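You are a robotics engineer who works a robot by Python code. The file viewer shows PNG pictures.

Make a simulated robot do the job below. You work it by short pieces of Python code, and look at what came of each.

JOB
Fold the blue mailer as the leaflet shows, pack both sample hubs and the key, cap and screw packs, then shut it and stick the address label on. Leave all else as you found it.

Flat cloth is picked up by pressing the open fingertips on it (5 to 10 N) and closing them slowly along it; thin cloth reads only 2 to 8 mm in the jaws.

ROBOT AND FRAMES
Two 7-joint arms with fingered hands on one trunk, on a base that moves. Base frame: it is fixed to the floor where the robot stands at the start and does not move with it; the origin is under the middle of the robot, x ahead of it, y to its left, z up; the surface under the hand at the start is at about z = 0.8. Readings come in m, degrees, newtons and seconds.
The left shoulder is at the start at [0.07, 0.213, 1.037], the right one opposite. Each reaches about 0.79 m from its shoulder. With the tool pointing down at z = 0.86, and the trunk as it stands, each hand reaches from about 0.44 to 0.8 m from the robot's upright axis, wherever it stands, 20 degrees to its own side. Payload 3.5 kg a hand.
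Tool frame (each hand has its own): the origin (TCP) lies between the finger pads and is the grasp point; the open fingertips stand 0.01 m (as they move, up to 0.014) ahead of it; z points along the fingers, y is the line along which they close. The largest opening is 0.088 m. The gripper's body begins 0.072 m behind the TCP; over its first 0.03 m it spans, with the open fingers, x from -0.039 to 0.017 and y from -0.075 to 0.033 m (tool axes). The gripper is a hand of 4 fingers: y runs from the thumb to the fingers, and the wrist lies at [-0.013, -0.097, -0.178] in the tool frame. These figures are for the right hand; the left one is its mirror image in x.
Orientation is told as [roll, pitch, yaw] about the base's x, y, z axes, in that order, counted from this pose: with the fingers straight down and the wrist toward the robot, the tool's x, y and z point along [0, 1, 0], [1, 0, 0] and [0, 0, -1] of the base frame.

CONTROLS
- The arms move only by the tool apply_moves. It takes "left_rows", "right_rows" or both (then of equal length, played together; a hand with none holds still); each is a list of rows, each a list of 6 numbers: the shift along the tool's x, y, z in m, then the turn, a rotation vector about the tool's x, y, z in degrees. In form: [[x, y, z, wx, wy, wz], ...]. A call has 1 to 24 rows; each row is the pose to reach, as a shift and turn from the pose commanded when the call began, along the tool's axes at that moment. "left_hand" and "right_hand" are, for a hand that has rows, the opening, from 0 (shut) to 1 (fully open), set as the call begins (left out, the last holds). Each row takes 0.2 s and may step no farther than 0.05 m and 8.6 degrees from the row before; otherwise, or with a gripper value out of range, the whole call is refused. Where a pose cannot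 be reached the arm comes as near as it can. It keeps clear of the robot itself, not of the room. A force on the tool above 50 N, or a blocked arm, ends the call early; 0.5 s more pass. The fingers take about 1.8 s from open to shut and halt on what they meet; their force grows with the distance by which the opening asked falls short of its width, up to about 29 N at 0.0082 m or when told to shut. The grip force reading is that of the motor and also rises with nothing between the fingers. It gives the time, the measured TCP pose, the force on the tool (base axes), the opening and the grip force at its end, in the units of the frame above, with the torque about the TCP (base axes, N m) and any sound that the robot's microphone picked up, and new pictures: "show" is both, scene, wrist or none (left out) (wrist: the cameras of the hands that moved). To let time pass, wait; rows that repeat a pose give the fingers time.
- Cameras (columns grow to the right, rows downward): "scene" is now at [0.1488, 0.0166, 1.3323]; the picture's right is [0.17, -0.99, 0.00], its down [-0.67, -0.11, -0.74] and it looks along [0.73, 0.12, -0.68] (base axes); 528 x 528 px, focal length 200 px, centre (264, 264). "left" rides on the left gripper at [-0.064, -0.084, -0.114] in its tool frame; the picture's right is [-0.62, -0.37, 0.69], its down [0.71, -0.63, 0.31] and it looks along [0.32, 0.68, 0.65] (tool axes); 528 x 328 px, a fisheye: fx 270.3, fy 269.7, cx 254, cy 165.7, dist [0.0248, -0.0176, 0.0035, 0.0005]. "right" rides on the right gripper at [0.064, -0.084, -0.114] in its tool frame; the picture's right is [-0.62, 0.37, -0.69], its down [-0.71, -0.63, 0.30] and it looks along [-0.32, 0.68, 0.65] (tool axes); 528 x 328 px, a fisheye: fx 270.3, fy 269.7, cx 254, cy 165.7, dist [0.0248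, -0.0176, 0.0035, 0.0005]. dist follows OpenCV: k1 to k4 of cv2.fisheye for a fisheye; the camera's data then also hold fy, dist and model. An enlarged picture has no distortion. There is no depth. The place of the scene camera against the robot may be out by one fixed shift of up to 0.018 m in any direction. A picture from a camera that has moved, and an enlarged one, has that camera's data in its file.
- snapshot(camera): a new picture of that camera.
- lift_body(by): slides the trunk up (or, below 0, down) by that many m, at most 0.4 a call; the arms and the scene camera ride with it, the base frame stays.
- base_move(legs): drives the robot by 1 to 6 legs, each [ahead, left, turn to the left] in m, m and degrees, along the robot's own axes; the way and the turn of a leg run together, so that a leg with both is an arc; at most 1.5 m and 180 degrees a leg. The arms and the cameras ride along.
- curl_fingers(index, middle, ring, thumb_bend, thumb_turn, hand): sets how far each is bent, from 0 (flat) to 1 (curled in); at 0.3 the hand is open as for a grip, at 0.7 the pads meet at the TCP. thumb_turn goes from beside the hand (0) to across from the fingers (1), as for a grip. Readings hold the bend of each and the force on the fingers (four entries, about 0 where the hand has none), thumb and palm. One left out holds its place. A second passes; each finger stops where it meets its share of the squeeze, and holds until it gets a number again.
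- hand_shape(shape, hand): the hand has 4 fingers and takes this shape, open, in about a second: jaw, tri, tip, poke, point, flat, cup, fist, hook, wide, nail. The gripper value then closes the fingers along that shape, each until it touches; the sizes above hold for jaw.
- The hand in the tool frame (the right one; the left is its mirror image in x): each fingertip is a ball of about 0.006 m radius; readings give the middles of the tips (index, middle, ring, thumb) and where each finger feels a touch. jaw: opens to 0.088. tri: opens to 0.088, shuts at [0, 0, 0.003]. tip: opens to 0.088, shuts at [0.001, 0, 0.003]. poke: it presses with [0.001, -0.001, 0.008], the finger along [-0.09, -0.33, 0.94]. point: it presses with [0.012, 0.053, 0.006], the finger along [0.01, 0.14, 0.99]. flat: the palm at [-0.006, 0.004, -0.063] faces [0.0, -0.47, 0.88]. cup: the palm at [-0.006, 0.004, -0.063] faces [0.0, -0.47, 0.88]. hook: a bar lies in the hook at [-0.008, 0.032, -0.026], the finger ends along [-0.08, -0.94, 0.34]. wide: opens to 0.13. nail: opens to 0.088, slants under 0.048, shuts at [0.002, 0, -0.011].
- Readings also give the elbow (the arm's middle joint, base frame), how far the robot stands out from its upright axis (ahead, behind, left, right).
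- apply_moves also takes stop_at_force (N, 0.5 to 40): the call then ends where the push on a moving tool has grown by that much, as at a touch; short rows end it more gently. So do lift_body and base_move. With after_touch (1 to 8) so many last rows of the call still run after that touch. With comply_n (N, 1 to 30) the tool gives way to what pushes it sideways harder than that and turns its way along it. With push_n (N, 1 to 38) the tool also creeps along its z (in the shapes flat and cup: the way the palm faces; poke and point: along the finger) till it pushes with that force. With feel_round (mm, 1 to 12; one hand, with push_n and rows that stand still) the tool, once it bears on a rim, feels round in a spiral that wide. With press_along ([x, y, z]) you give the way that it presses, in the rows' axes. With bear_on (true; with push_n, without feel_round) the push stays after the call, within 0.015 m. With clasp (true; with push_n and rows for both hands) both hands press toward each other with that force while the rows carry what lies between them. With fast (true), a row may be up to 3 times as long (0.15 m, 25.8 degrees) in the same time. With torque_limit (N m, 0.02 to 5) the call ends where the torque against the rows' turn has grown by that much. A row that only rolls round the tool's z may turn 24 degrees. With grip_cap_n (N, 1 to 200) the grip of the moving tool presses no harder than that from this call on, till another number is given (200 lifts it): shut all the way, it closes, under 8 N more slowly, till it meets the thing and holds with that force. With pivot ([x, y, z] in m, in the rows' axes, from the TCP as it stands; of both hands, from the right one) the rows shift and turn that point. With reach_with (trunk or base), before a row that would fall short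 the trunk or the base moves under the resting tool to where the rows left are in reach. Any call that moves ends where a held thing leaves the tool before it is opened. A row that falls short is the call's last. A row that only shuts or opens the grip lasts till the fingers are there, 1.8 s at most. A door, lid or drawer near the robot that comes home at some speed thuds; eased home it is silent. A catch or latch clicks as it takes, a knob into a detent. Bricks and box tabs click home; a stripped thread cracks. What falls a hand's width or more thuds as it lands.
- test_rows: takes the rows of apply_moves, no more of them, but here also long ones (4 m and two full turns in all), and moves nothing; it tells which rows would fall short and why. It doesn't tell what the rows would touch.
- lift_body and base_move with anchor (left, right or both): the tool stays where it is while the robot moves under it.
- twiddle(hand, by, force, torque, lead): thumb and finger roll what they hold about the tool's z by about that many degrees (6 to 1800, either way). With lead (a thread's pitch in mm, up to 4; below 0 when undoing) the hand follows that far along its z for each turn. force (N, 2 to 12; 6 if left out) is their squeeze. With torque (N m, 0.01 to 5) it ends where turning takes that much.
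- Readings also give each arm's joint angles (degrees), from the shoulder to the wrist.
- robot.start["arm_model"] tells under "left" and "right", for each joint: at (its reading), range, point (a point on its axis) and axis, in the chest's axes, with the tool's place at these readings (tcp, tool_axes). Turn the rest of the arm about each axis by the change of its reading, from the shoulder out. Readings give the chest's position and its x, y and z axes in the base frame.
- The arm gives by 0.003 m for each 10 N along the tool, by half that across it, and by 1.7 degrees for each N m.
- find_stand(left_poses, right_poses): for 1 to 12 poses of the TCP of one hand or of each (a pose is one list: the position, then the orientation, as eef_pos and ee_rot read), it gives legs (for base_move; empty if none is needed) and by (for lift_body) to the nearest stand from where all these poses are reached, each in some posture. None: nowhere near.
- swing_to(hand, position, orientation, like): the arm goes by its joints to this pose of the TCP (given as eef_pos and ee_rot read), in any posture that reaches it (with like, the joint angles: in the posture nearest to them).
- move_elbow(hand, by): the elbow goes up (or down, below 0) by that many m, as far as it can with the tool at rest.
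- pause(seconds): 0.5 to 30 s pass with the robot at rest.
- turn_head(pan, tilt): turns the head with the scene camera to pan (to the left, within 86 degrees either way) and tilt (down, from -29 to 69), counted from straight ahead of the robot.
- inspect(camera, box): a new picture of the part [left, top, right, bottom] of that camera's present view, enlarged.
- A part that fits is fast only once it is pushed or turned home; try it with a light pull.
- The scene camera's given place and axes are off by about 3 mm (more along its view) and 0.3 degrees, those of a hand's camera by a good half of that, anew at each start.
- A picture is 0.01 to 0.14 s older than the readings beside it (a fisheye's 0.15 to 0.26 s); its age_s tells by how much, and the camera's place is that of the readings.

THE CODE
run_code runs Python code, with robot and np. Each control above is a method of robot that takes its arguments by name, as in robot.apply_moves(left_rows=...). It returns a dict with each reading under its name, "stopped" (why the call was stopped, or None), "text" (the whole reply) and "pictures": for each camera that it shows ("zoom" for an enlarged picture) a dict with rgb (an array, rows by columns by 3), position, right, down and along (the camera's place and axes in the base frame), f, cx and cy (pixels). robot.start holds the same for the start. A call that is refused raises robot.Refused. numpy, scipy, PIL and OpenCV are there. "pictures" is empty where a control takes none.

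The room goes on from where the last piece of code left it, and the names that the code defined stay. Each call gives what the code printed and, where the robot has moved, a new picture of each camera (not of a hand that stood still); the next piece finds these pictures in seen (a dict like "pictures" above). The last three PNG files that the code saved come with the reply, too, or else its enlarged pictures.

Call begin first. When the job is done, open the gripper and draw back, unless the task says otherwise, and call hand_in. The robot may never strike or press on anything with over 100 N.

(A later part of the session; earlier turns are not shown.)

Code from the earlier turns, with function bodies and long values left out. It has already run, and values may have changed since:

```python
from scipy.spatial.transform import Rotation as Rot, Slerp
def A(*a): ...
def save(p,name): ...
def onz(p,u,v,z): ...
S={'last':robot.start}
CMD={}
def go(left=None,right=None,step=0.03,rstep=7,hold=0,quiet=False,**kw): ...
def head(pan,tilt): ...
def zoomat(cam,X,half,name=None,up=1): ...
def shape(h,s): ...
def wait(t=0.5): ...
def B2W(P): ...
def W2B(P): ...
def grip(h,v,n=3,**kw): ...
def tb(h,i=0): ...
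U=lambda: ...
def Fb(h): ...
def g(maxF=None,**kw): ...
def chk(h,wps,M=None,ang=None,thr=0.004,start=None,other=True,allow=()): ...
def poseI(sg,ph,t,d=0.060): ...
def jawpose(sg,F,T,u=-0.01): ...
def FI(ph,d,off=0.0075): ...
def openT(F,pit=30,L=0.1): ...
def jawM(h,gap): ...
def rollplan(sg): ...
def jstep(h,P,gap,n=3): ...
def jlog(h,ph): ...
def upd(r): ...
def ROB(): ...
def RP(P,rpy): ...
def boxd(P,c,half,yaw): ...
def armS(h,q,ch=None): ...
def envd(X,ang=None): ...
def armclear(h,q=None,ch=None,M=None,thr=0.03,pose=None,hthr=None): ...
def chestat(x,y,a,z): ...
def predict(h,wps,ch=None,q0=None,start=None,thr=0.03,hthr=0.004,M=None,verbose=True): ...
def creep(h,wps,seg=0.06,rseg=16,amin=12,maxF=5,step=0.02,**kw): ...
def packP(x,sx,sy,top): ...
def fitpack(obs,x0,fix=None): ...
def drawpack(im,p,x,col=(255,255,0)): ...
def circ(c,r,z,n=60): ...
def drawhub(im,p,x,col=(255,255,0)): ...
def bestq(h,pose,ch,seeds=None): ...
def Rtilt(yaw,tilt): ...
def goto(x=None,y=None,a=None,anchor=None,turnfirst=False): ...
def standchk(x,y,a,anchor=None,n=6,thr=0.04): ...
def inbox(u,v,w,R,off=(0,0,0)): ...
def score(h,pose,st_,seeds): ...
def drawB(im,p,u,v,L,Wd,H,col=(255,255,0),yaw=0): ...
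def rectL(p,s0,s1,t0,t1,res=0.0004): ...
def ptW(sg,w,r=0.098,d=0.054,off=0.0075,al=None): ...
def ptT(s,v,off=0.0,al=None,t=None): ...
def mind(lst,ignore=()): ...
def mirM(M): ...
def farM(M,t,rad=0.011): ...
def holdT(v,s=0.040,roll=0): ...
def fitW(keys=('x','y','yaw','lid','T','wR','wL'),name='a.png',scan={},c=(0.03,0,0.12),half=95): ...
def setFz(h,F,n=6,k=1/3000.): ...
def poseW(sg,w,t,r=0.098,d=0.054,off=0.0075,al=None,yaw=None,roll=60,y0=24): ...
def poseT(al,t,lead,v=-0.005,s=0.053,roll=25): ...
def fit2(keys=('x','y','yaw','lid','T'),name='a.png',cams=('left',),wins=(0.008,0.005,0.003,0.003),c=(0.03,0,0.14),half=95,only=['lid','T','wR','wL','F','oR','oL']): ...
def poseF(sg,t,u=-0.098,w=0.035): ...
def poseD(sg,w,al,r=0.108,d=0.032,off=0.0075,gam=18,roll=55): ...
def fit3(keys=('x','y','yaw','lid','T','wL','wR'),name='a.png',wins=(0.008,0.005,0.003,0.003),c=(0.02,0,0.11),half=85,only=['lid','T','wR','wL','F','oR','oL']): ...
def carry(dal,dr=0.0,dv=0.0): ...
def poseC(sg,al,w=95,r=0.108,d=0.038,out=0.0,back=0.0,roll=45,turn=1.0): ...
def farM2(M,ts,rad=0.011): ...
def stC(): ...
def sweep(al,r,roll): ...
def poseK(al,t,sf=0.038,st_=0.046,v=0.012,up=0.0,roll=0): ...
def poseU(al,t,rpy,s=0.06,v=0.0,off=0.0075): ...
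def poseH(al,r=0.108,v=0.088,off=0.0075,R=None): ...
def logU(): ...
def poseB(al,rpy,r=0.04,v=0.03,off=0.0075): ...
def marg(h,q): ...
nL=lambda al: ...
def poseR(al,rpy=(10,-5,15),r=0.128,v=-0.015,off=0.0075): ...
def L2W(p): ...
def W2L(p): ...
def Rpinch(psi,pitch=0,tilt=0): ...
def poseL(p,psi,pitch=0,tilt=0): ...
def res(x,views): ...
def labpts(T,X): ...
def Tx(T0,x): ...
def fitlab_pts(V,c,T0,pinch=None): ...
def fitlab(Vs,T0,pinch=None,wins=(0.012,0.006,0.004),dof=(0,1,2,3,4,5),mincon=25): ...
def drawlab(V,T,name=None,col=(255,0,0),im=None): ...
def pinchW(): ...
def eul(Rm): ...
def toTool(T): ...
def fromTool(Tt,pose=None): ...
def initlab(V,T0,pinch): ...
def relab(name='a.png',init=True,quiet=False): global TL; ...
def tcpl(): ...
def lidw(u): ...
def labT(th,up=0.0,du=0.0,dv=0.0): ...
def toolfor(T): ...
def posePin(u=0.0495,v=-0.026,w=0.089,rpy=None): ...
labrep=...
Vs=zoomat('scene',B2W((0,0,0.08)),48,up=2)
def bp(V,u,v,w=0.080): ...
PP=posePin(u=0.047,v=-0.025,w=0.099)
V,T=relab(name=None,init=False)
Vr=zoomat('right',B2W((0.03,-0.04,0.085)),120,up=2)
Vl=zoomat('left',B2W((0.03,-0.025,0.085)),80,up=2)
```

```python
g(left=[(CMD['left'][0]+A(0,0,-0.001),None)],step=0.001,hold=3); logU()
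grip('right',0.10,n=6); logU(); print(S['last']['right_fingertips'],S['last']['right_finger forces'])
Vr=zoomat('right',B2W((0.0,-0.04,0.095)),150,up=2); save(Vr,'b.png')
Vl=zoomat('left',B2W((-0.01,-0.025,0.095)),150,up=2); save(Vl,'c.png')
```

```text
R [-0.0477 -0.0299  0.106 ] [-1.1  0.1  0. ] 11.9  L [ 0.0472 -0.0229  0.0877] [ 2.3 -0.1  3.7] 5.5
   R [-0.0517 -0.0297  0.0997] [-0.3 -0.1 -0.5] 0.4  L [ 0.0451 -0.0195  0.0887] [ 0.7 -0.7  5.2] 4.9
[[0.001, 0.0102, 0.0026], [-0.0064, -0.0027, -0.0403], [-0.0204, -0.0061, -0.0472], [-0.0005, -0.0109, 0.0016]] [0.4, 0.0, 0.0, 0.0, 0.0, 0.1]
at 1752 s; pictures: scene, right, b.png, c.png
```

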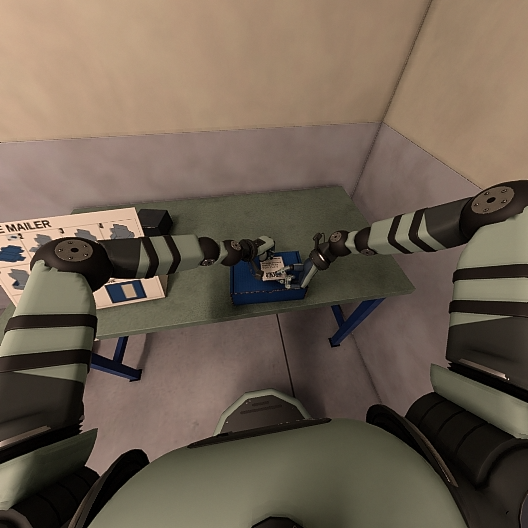

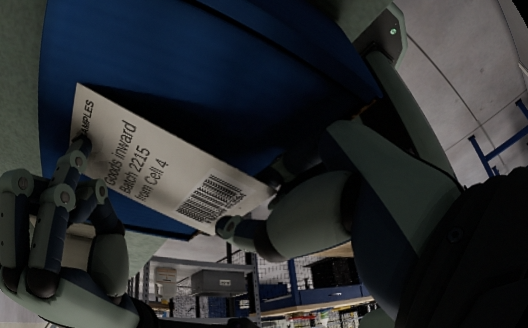

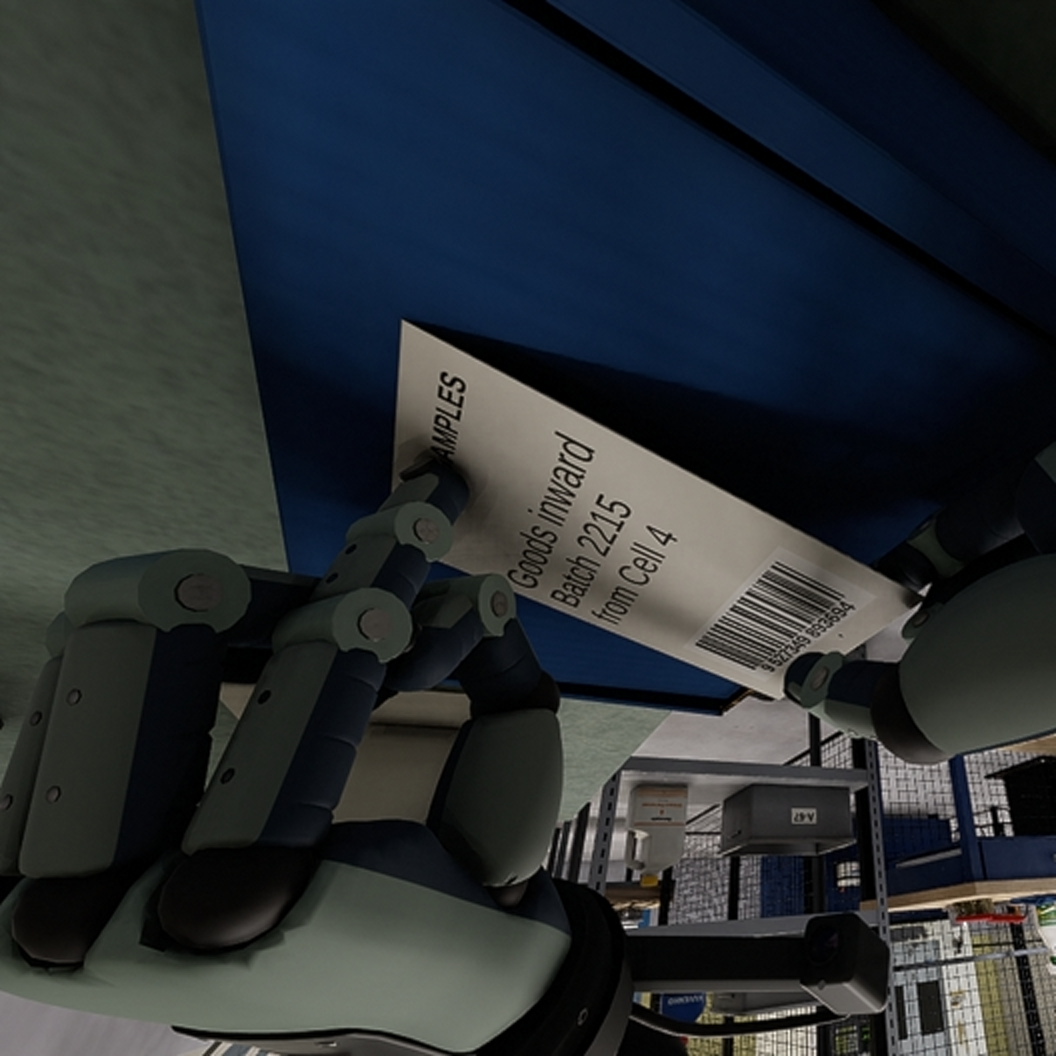

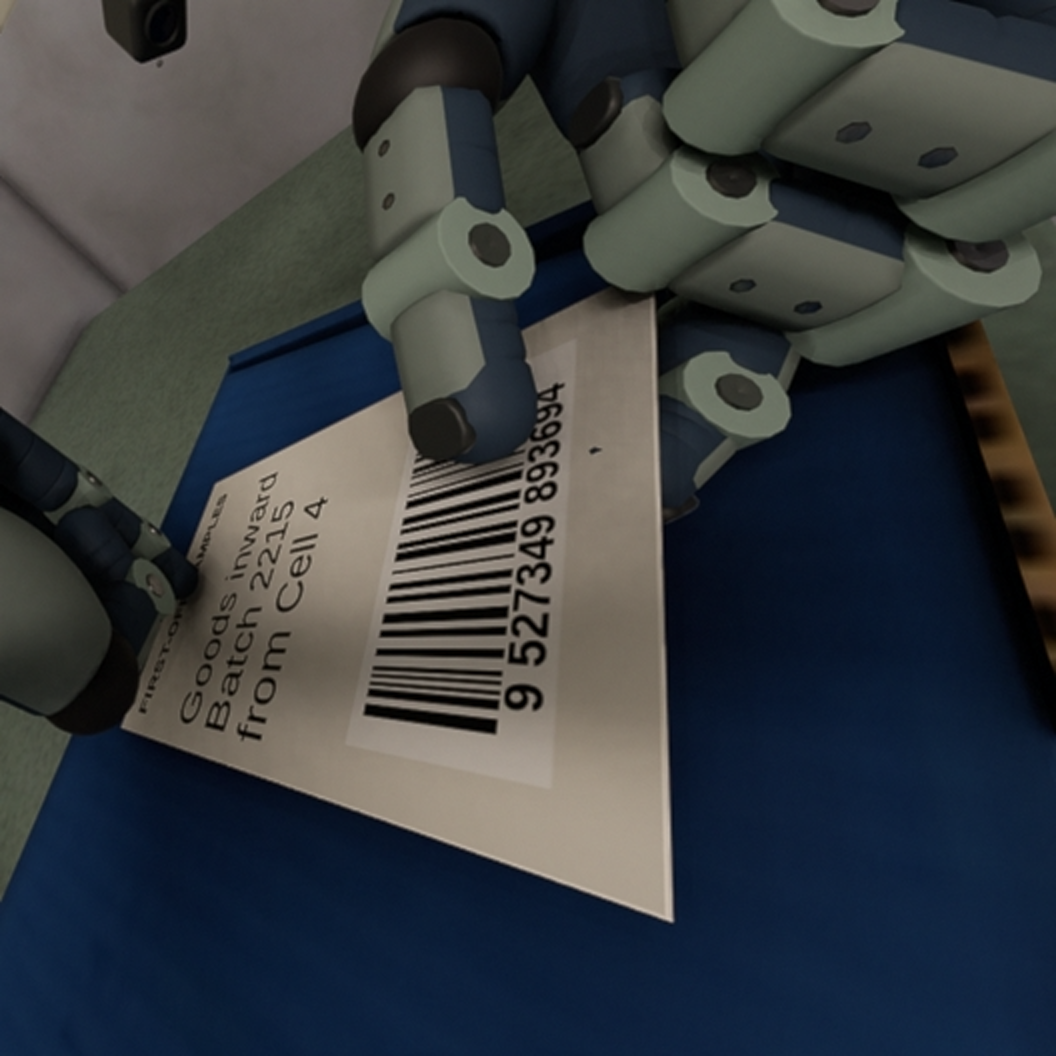

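```python
p0=CMD['right'][0].copy()
g(right=[(p0+U()@A(-0.005,0,-0.002),None),(p0+U()@A(-0.014,0,-0.002),None)],step=0.001,hold=1,maxF=5); logU()
g(right=[(p0+U()@A(-0.028,-0.002,0.0),None)],step=0.002,hold=3,maxF=5); logU()
print([l for l in S['last']['text'].split('\n') if 'sound' in l or 'touch' in l])
Vr=zoomat('right',B2W((0.0,-0.04,0.085)),150,up=2); save(Vr,'b.png')
Vl=zoomat('left',B2W((-0.01,-0.025,0.085)),150,up=2); save(Vl,'c.png')
Vs=zoomat('scene',B2W((0,0,0.08)),48,up=2); save(Vs,'a.png')
```

```text
R [-0.0643 -0.0304  0.0985] [-0.3 -0.2  0. ] 0.0  L [ 0.048  -0.0227  0.0837] [-0.3  1.   0.2] 0.6
   R [-0.0785 -0.0322  0.0995] [0.3 0.2 0.5] 0.0  L [ 0.0504 -0.0246  0.0847] [-0.3  0.1  0.1] 0.5
['left_touch: [[-0.0013, 0.0002, 0.0085], -, -, -]']
at 1758 s; pictures: scene, right, b.png, c.png, a.png
```

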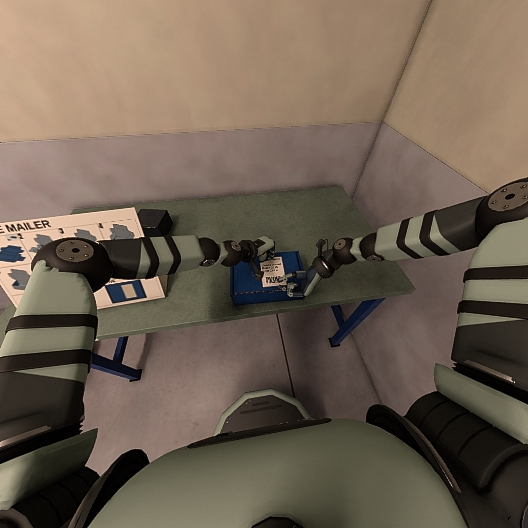

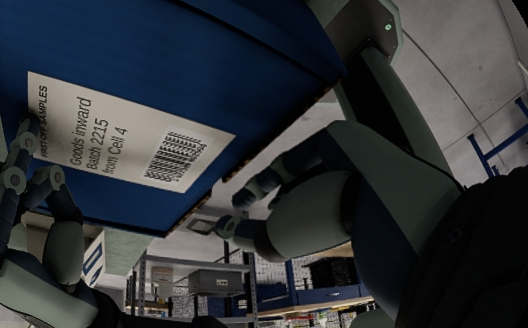

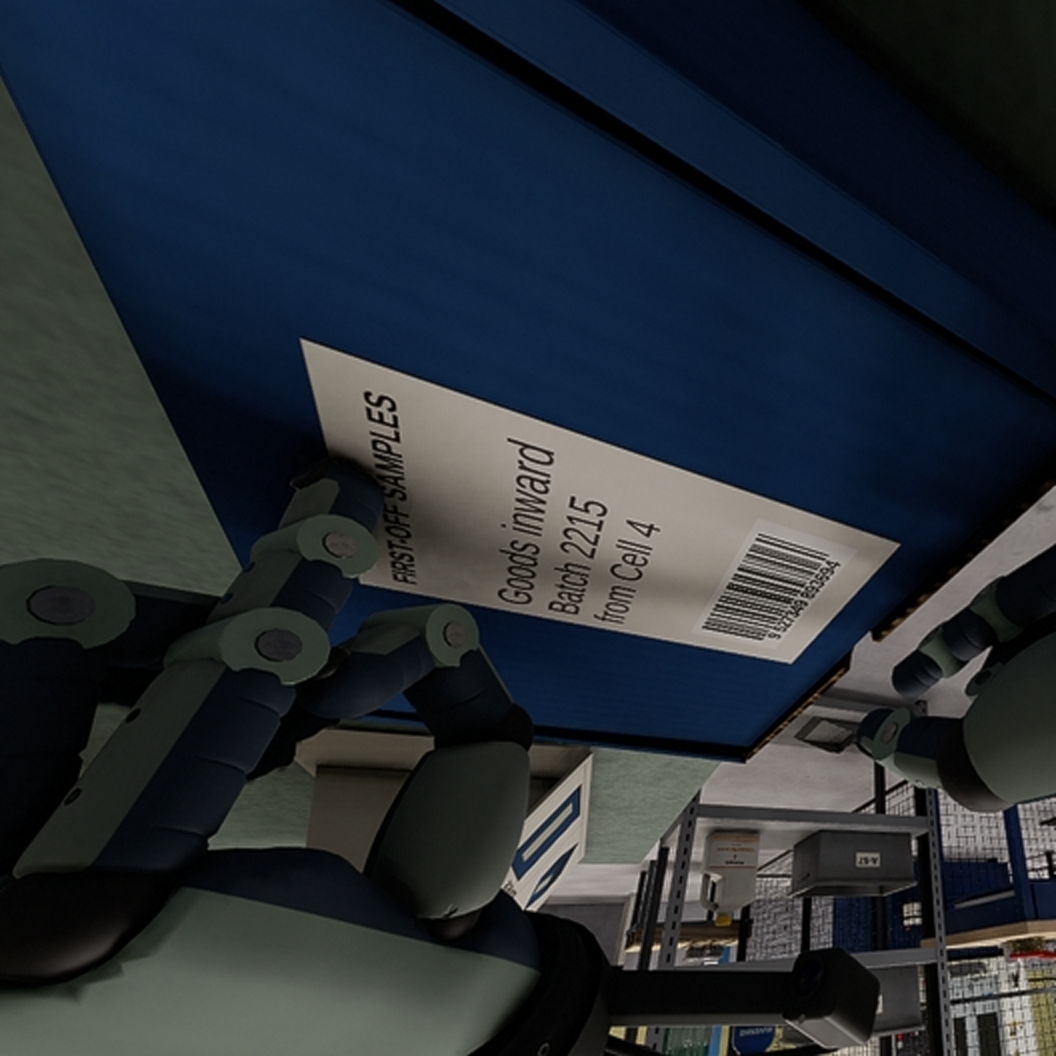

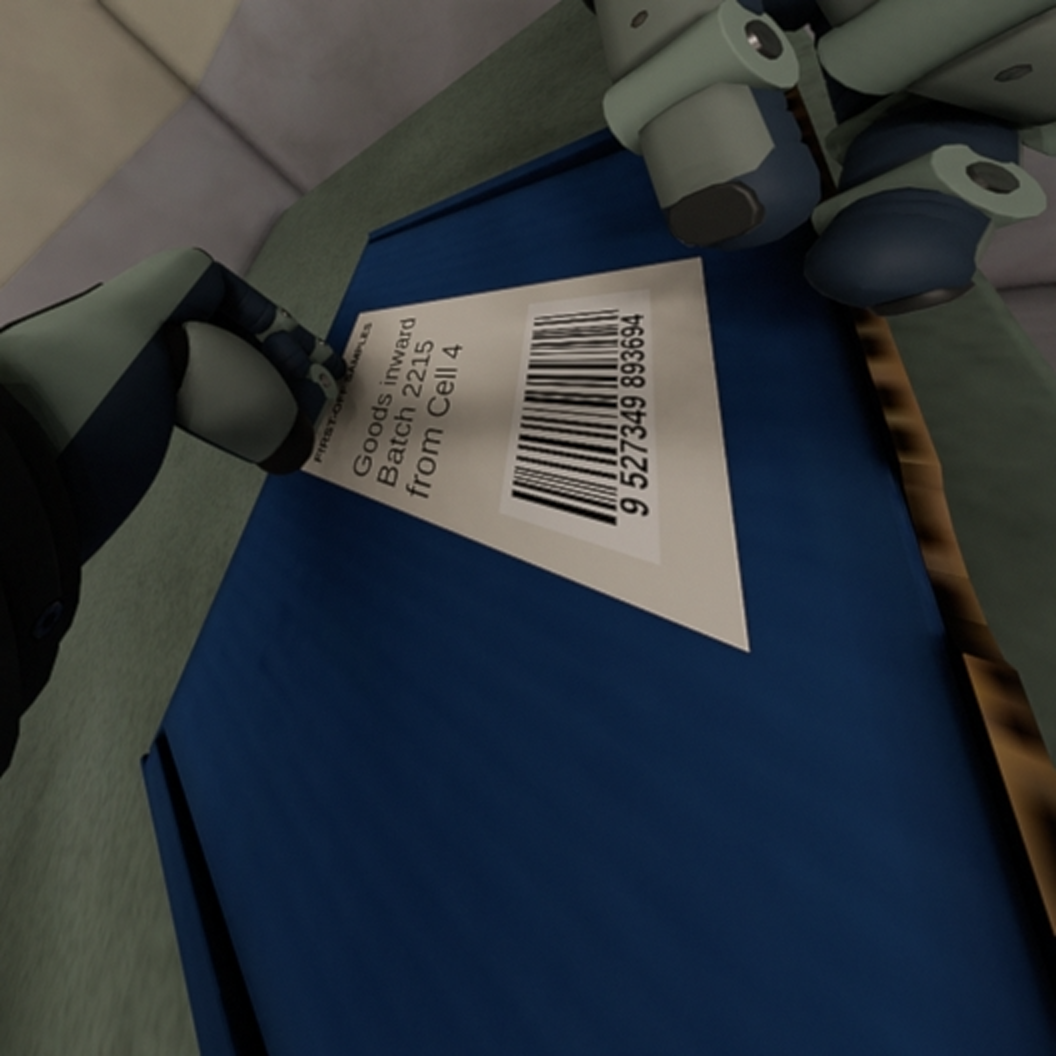

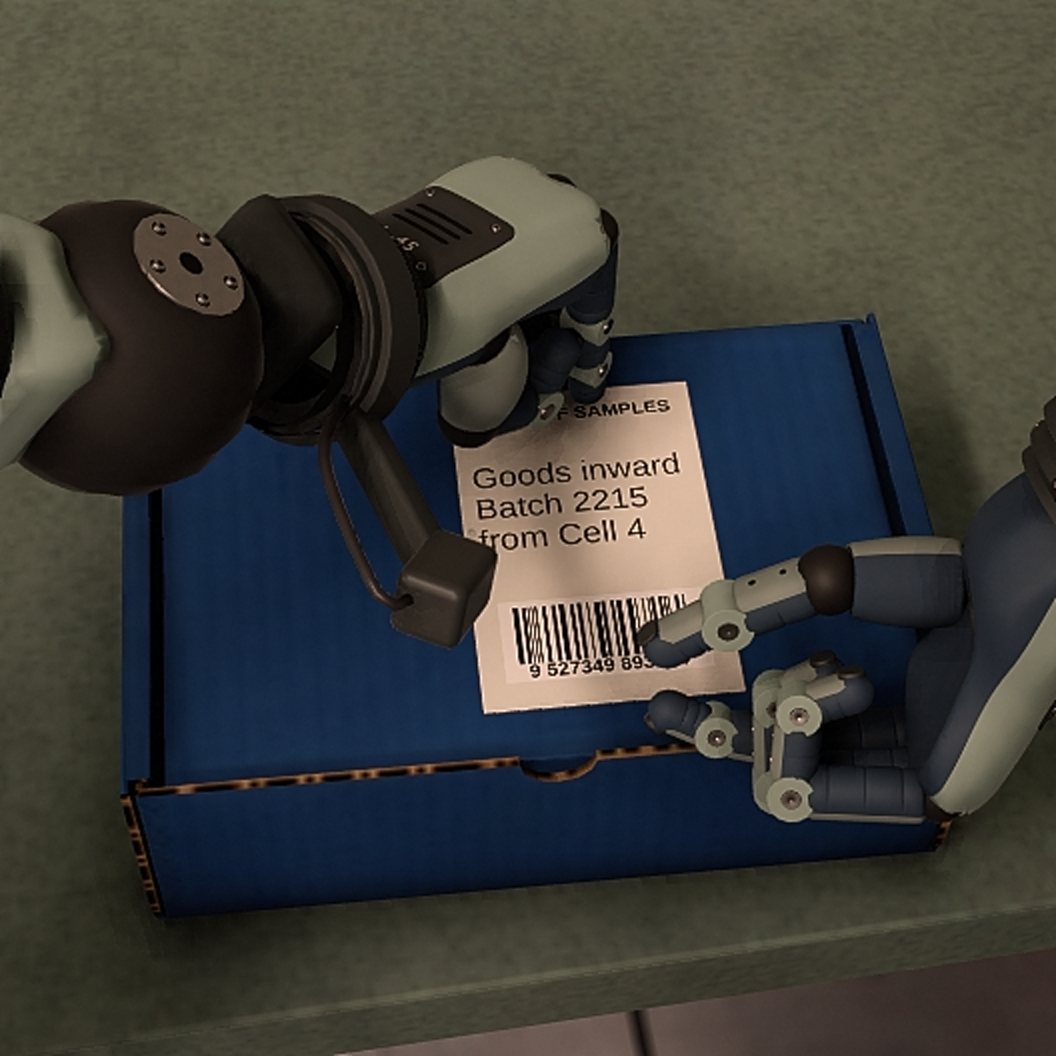

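```python
g(right=[(CMD['right'][0]+A(-0.003,0,0.02),None),(CMD['right'][0]+A(-0.02,-0.12,0.08),None)],left=[(CMD['left'][0]+A(0,0,0.015),None),(CMD['left'][0]+A(0.0,0.17,0.07),None)],step=0.012,hold=2,maxF=5)
Vs=zoomat('scene',B2W((0,0,0.07)),48,up=2); save(Vs,'a.png')
Tf=(B2W((-0.0595,-0.020,0.0775)),U()@Rot.from_euler('y',-1.3,degrees=True).as_matrix())
Tf=fitlab([Vs],Tf,None,wins=(0.012,0.006,0.004),dof=(0,1,5)); print('centre',W2B(labpts(Tf,[[0.0575,0,0]])[0]).round(4),eul(U().T@Tf[1]))
drawlab(Vs,Tf,'b.png')
```

```text
n 120 med res 0.11
centre [-0.0033 -0.0187  0.0788] [ 0.  -1.3  0.2]
at 1762 s; pictures: scene, right, left, a.png, b.png
```

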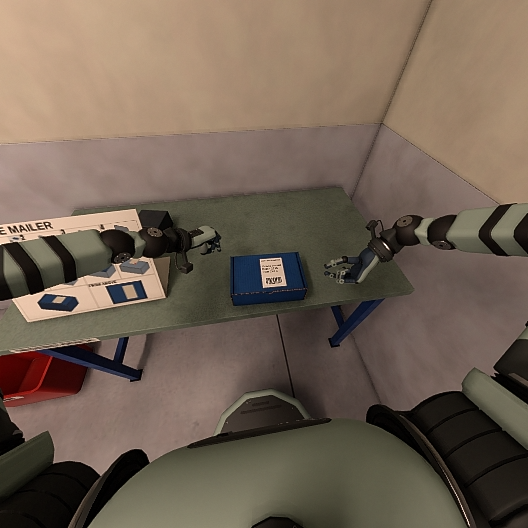

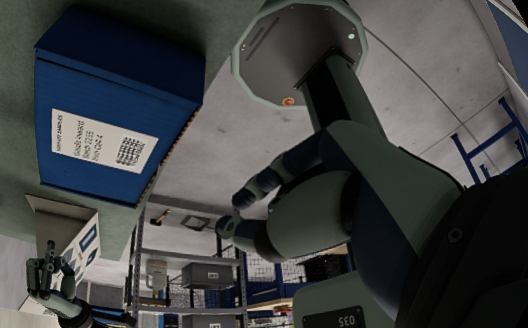

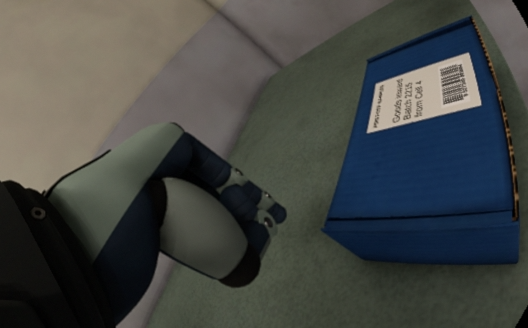

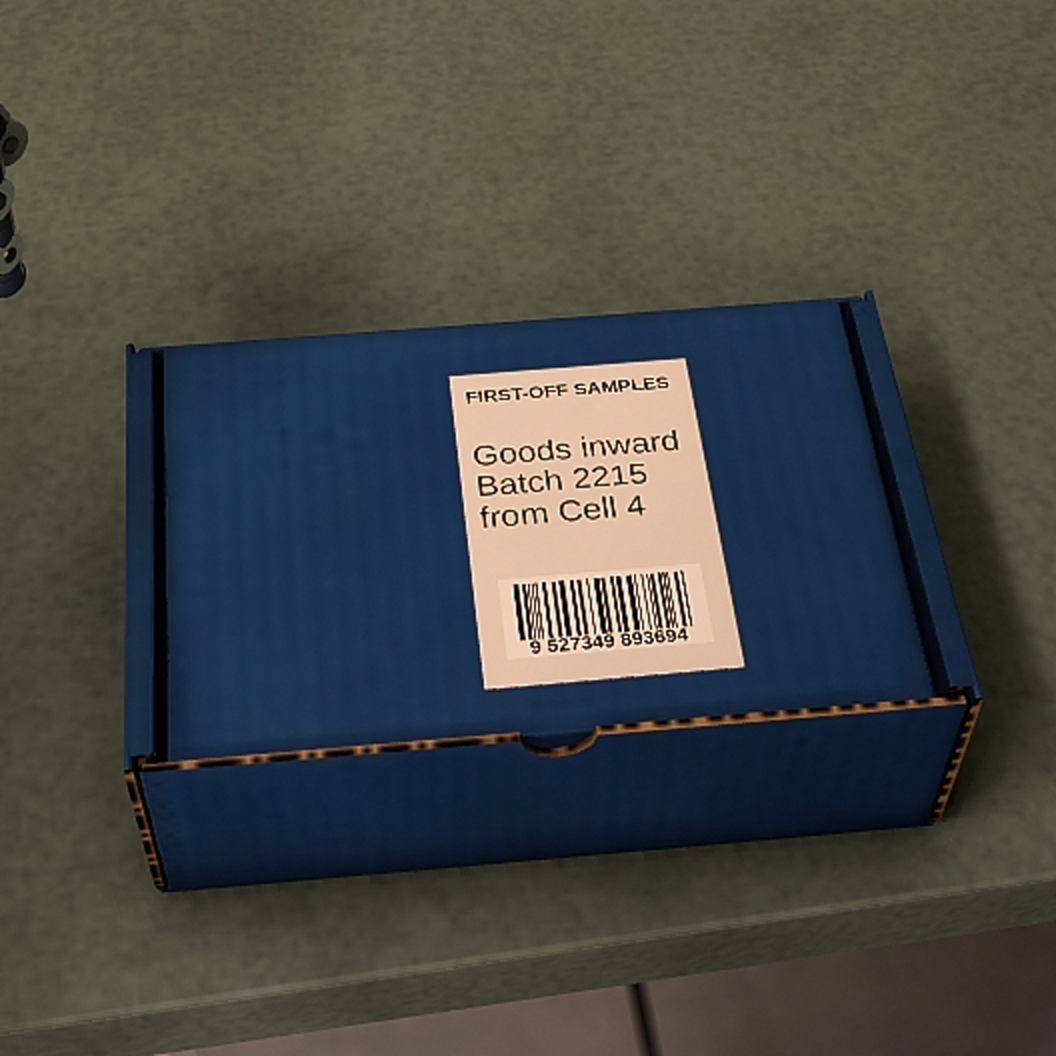

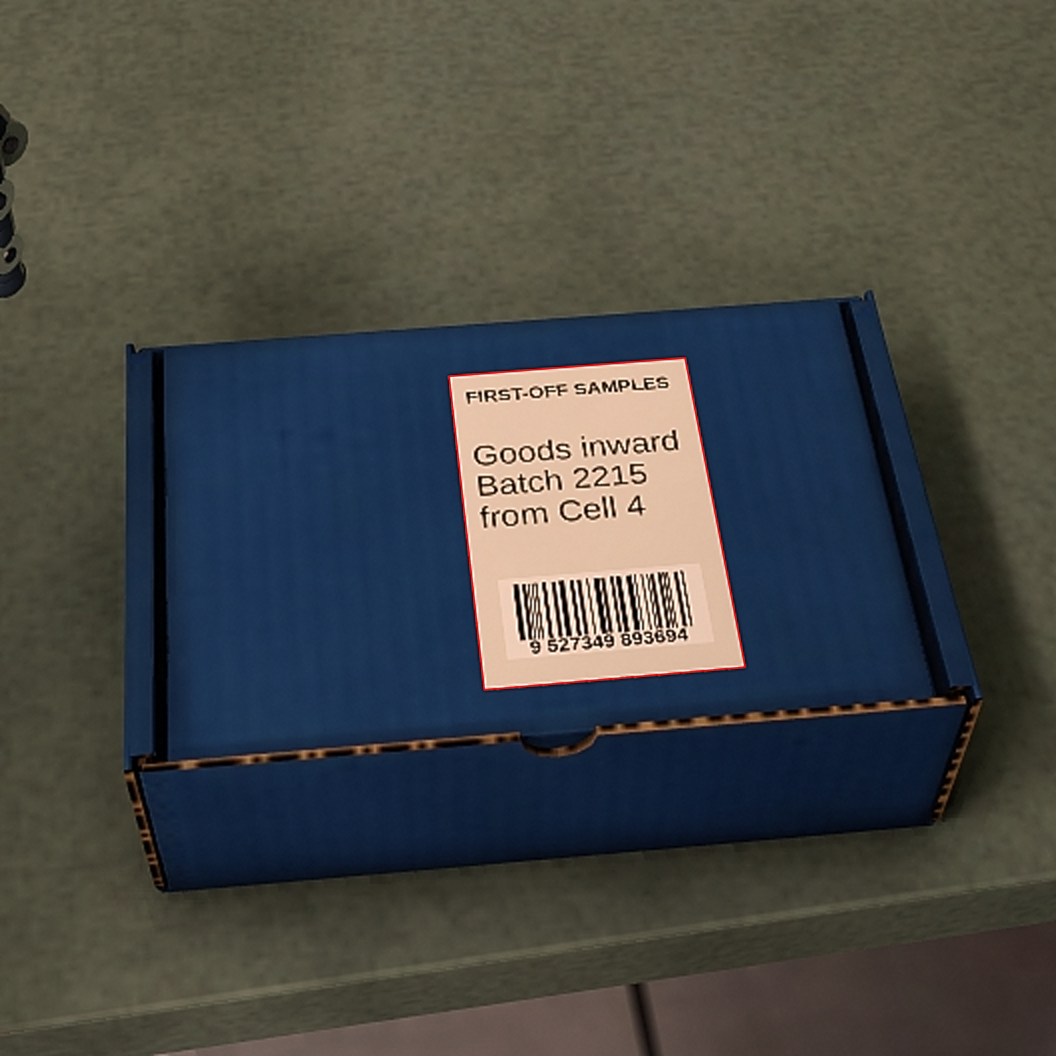

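```python
def sounds(r): return [l for l in r['text'].split('\n') if any(k in l.lower() for k in ('sound','click','thud','heard','crack'))]
def dab(u,v,F=10,hold=1.0):
    w0=lidw(u)+0.006
    P=posePin(u=u+0.002,v=v,w=w0+0.009)
    g(left=[(CMD['left'][0]*A(1,1,0)+A(0,0,max(CMD['left'][0][2],P[0][2])),None),P],step=0.015,hold=1,maxF=5)
    r=go(left=[(P[0]+A(0,0,-0.009),None)],step=0.003,quiet=True,stop_at_force=4); s=sounds(r)
    for i in range(6):
        r=g(left=[CMD['left']],hold=2); s+=sounds(r); f=Fb('left')[2]
        if f>F-1.2: break
        r=g(left=[(CMD['left'][0]+A(0,0,-min(0.003,max(0.0008,(F-f)/3000.))),None)],step=0.0015,maxF=25); s+=sounds(r)
    r=wait(hold); s+=sounds(S['last'])
    print((u,v),'tip',tb('left',0).round(4),'F',Fb('left').round(1),S['last']['left_finger forces'],s)
    g(left=[(CMD['left'][0]*A(1,1,0)+A(0,0,P[0][2]),None)],step=0.005)
PP=posePin(u=0,v=-0.019,w=0.11)
g(left=[PP],step=0.02,maxF=5)
dab(-0.003,-0.019,F=10,hold=2.0)
Vl=zoomat('left',B2W((-0.01,-0.025,0.085)),150,up=2); save(Vl,'c.png')
```

```text
(-0.003, -0.019) tip [-0.0059 -0.0172  0.083 ] F [-3.6  2.8 10.9] [11.1, 0.0, 0.1, 0.0, 0.0, 0.0] []
at 1777 s; pictures: scene, left, c.png
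```

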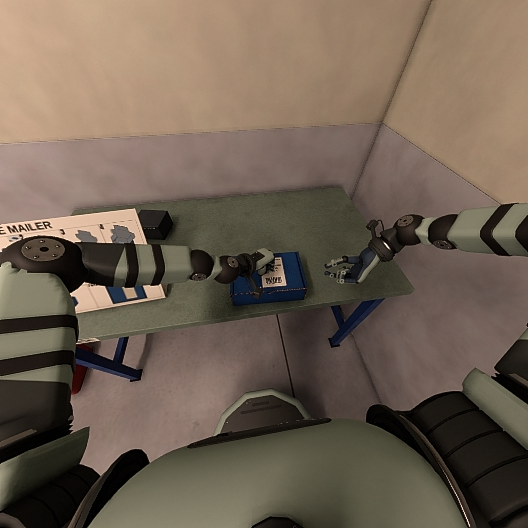

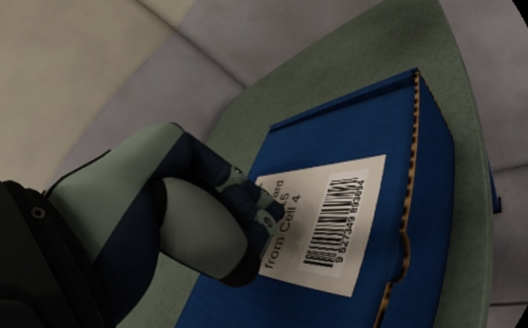

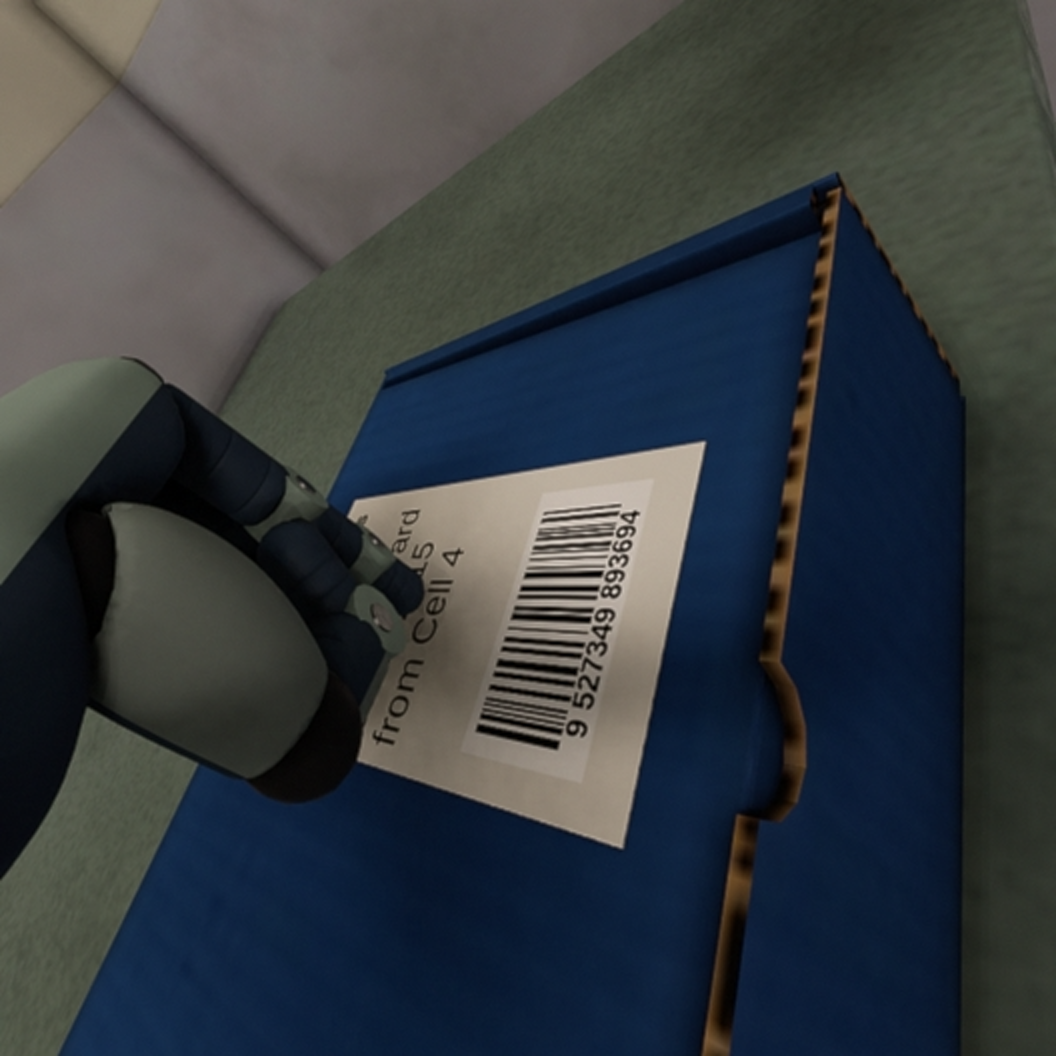

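```python
ps=fit3(keys=('x','y','yaw'),wins=(0.006,0.004,0.003,0.002),c=(0,0,0.08),name=None,half=100)
for u,v in ((0.040,-0.019),(0.042,-0.045),(0.042,0.006),(-0.003,0.006),(-0.047,0.006),(-0.045,-0.019),(-0.047,-0.045),(-0.003,-0.045)):
    dab(u,v,F=9,hold=1.0)
ps=fit3(keys=('x','y','yaw','lid','F'),wins=(0.006,0.004,0.003,0.002),c=(0,0,0.08),name=None,half=100)
Vl=zoomat('left',B2W((-0.01,-0.025,0.085)),150,up=2); save(Vl,'c.png')
```

```text
box {'x': 0.4909, 'y': -0.0525, 'yaw': -1.8944} {'F': 90.6, 'B': 90.0, 'lid': 91.4, 'T': 90.0, 'wR': 86.8, 'wL': 90.4}
(0.04, -0.019) tip [ 0.0378 -0.0165  0.0847] F [-0.9  1.9  8.8] [7.9, 0.0, 0.0, 0.0, 0.0, 0.0] []
(0.042, -0.045) tip [ 0.0332 -0.0382  0.0852] F [-2.7  0.6  9.1] [8.9, 0.1, 0.1, 0.0, 0.0, 0.0] []
(0.042, 0.006) tip [0.0386 0.0084 0.0834] F [-1.7  1.8  8. ] [7.9, 0.0, 0.0, 0.0, 0.1, 0.0] []
  !! off left [ 0.0001 -0.0015  0.0059] 0.4
(-0.003, 0.006) tip [-0.0107  0.0139  0.0842] F [ 0.2 -0.4  9.2] [9.0, 0.1, 0.0, 0.0, 0.1, 0.0] []
  !! off left [-0.0021  0.0016 -0.0059] 0.5
(-0.047, 0.006) tip [-0.0478  0.009   0.0815] F [-2.6  1.1  8.3] [8.2, 0.0, 0.0, 0.0, 0.1, 0.0] []
(-0.045, -0.019) tip [-0.0433 -0.0184  0.0816] F [-3.3  2.9  9. ] [9.1, 0.1, 0.0, 0.1, 0.0, 0.0] []
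(-0.047, -0.045) tip [-0.0463 -0.0439  0.0821] F [-0.9 -0.9  7.4] [7.9, 0.0, 0.1, 0.0, 0.0, 0.0] []
(-0.003, -0.045) tip [-0.0031 -0.0438  0.0825] F [-1.9  0.7  9.2] [9.1, 0.0, 0.0, 0.1, 0.0, 0.0] []
  box {'x': 0.4907, 'y': -0.0525, 'yaw': -1.9858} {'F': 90.5, 'B': 90.0, 'lid': 91.4, 'T': 90.0, 'wR': 86.8, 'wL': 90.4}
at 1863 s; pictures: scene, left, c.png
```

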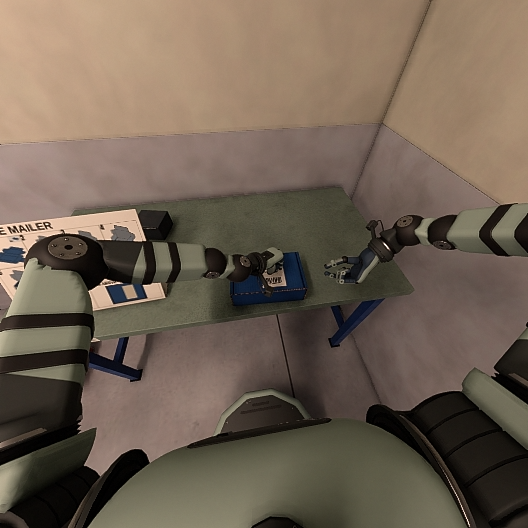

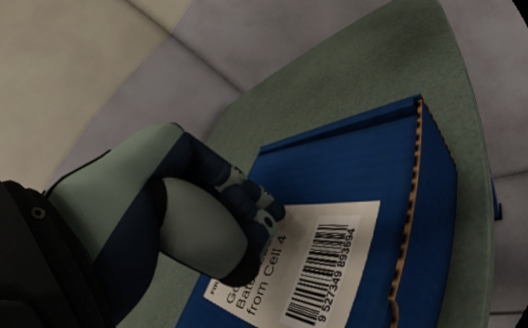

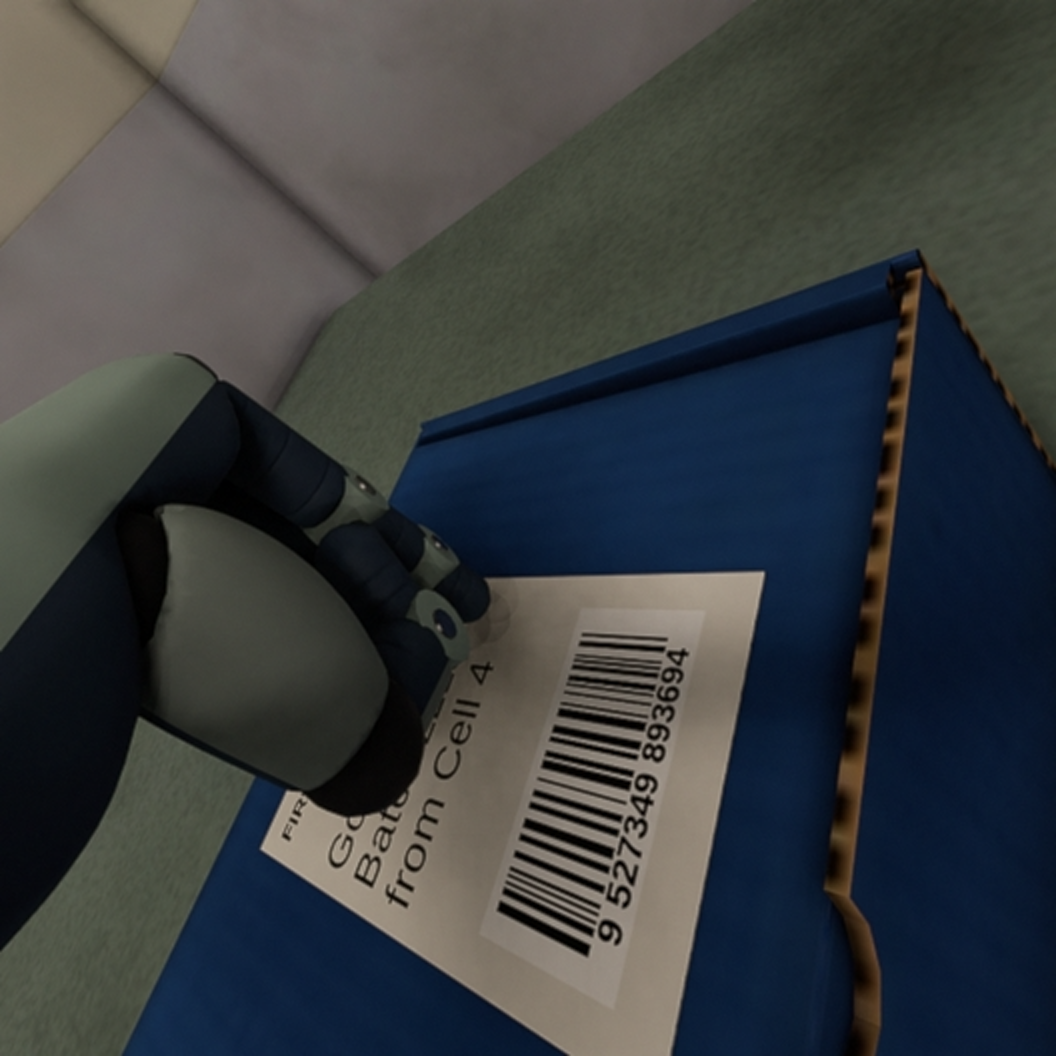

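```python
def rub(v,F=5):
    P=posePin(u=-0.045,v=v,w=lidw(-0.045)+0.015)
    g(left=[(CMD['left'][0]*A(1,1,0)+A(0,0,0.898),None),P],step=0.015,hold=1,maxF=5)
    go(left=[(P[0]+A(0,0,-0.012),None)],step=0.002,quiet=True,stop_at_force=F-1); g(left=[CMD['left']],hold=2); setFz('left',F,n=2); logU()
    for i in range(3):
        r=go(left=[(CMD['left'][0]+U()@A(0.03,0,0.0007),None)],step=0.004,quiet=True,stop_at_force=10); print('    ',tb('left',0).round(4),Fb('left').round(1),sounds(r))
    g(left=[(CMD['left'][0]+A(0,0,0.015),None)],step=0.005)
rub(-0.040); 
ps=fit3(keys=('x','y','yaw'),wins=(0.008,0.005,0.003,0.002),c=(0,0,0.08),name=None,half=100)
rub(0.002)
g(left=[(CMD['left'][0]+A(0,0.17,0.07),None)],step=0.02,hold=2,maxF=5)
ps=fit3(keys=('x','y','yaw','lid','F'),wins=(0.008,0.005,0.003,0.002),c=(0,0,0.08),name=None,half=100)
Vs=zoomat('scene',B2W((0,0,0.07)),48,up=2); save(Vs,'a.png')
Tf=(B2W((-0.0595,-0.020,0.0775)),U()@Rot.from_euler('y',-1.3,degrees=True).as_matrix())
Tf=fitlab([Vs],Tf,None,wins=(0.012,0.006,0.004),dof=(0,1,5)); print('centre',W2B(labpts(Tf,[[0.0575,0,0]])[0]).round(4),eul(U().T@Tf[1]))
```

```text
Fz [ 0.  -0.2  3.2]
   Fz [-1.5  0.7  3.6]
   R [-0.0923 -0.151   0.18  ] [ 0.3  0.1 -0.1] 0.1  L [-0.047  -0.0382  0.0788] [-1.5  0.7  3.6] 3.6
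     [-0.0164 -0.0397  0.0816] [-2.7 -0.2  4.7] []
     [ 0.0152 -0.0392  0.0841] [-2.5  0.1  3.3] []
     [ 0.0462 -0.0386  0.0839] [-0.9  0.4  3.3] []
  box {'x': 0.4906, 'y': -0.0518, 'yaw': -2.2208} {'F': 90.5, 'B': 90.0, 'lid': 91.4, 'T': 90.0, 'wR': 86.8, 'wL': 90.4}
   Fz [-0.5  0.5  4.7]
   R [-0.0916 -0.1521  0.1799] [-0.1  0.2 -0.4] 0.1  L [-0.0461  0.003   0.0823] [-0.5  0.5  4.7] 4.3
     [-0.018   0.0043  0.0806] [-1.9  1.2  4. ] []
     [0.012  0.0058 0.0806] [-1.1 -0.   4.5] []
     [0.041  0.0058 0.0839] [-1.9  0.4  5. ] []
  box {'x': 0.4903, 'y': -0.0512, 'yaw': -2.3408} {'F': 91.4, 'B': 90.0, 'lid': 92.4, 'T': 90.0, 'wR': 86.8, 'wL': 90.4}
   n 120 med res 0.12
centre [-0.0026 -0.0183  0.0788] [ 0.  -1.3  0.4]
at 1892 s; pictures: scene, left, a.png
```

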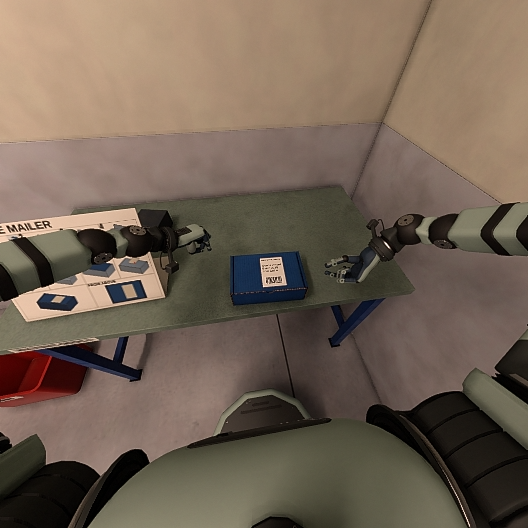

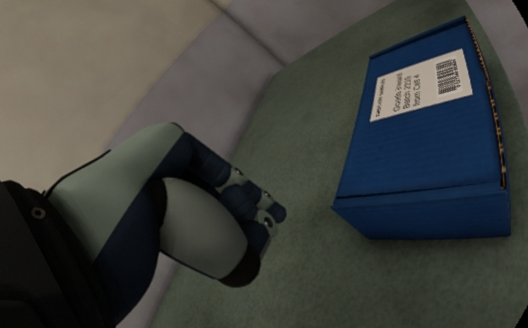

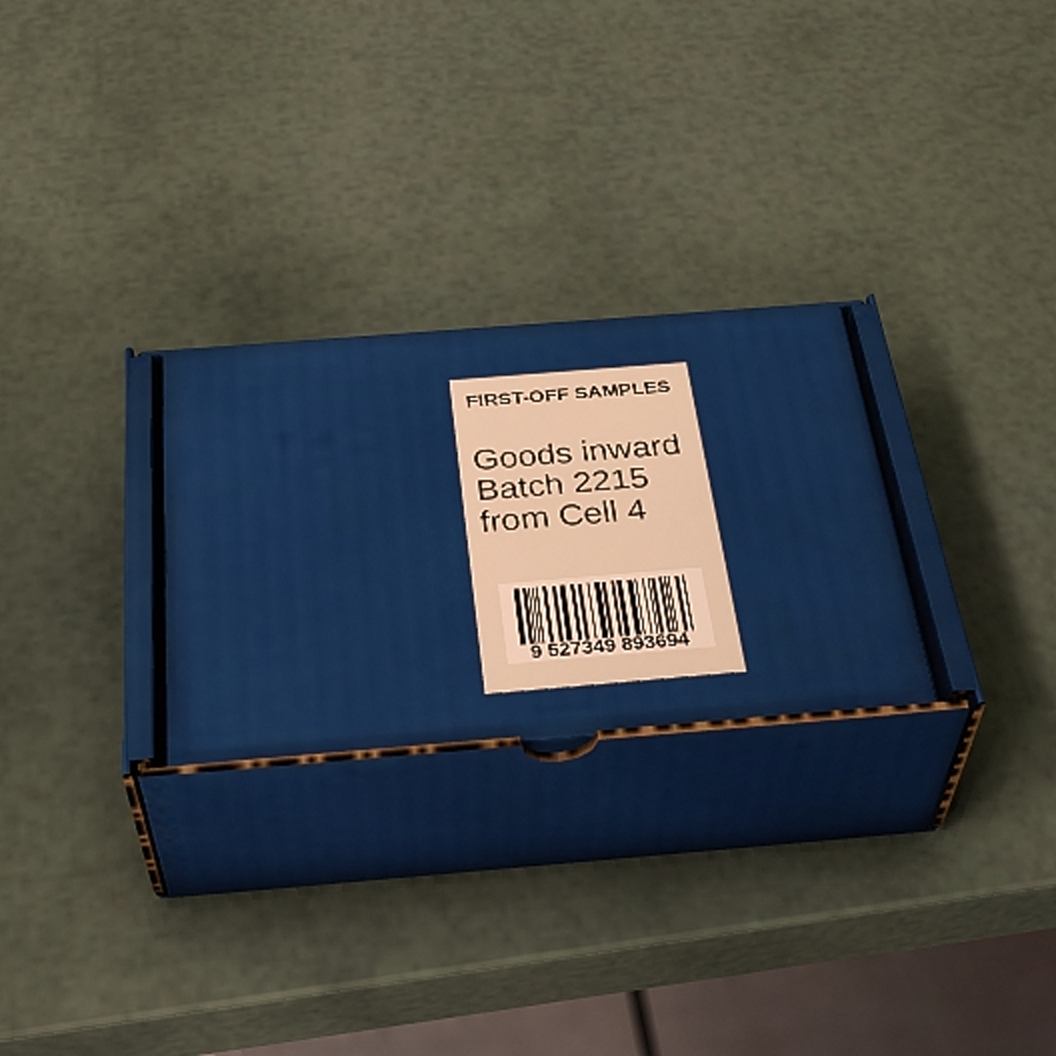

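```python
WL=[(CMD['left'][0]+A(-0.06,-0.01,0.06),None),RP([0.40,0.17,1.03],[0,10,-50])]
WR=[(CMD['right'][0]+A(0.0,-0.02,0.05),None)]
a=predict('left',WL); b=predict('right',WR)
if not a[0] and not b[0]:
    g(left=WL,step=0.025,maxF=5); g(right=WR,step=0.02,maxF=5)
    shape('left','jaw'); shape('right','jaw'); grip('left',1.0,n=3); grip('right',1.0,n=3)
    if not standchk(-0.20,0.03,0): goto(-0.20,0.03,0)
    head(8,45); wait(10)
    ps=fit3(keys=('x','y','yaw','lid','F'),wins=(0.006,0.004,0.003,0.002),c=(0,0,0.08),name=None,half=100)
    save(zoomat('scene',B2W((0,0,0.05)),42,up=2),'a.png')
    save(zoomat('scene',A(0.6,0.25,0.85),150,up=2),'b.png')
    print(S['last']['left_eef_pos'],S['last']['right_eef_pos'],S['last']['left_finger_gap'],S['last']['right_finger_gap'])
```

```text
pred left {} ikerr 0.0000 q [153  48  44 127  44 -22 -59]
pred right {} ikerr 0.0000 q [155  43  -7 104 -16 -67 111]
standchk {}
base [-0.2024, 0.0321, 0.5] None
  box {'x': 0.4903, 'y': -0.05, 'yaw': -2.1333} {'F': 90.2, 'B': 90.0, 'lid': 92.0, 'T': 90.0, 'wR': 86.8, 'wL': 90.4}
[0.1977, 0.2003, 1.0303] [0.2293, -0.2055, 1.0375] 0.0828 0.087
at 1912 s; pictures: scene, right, left, a.png, b.png
```

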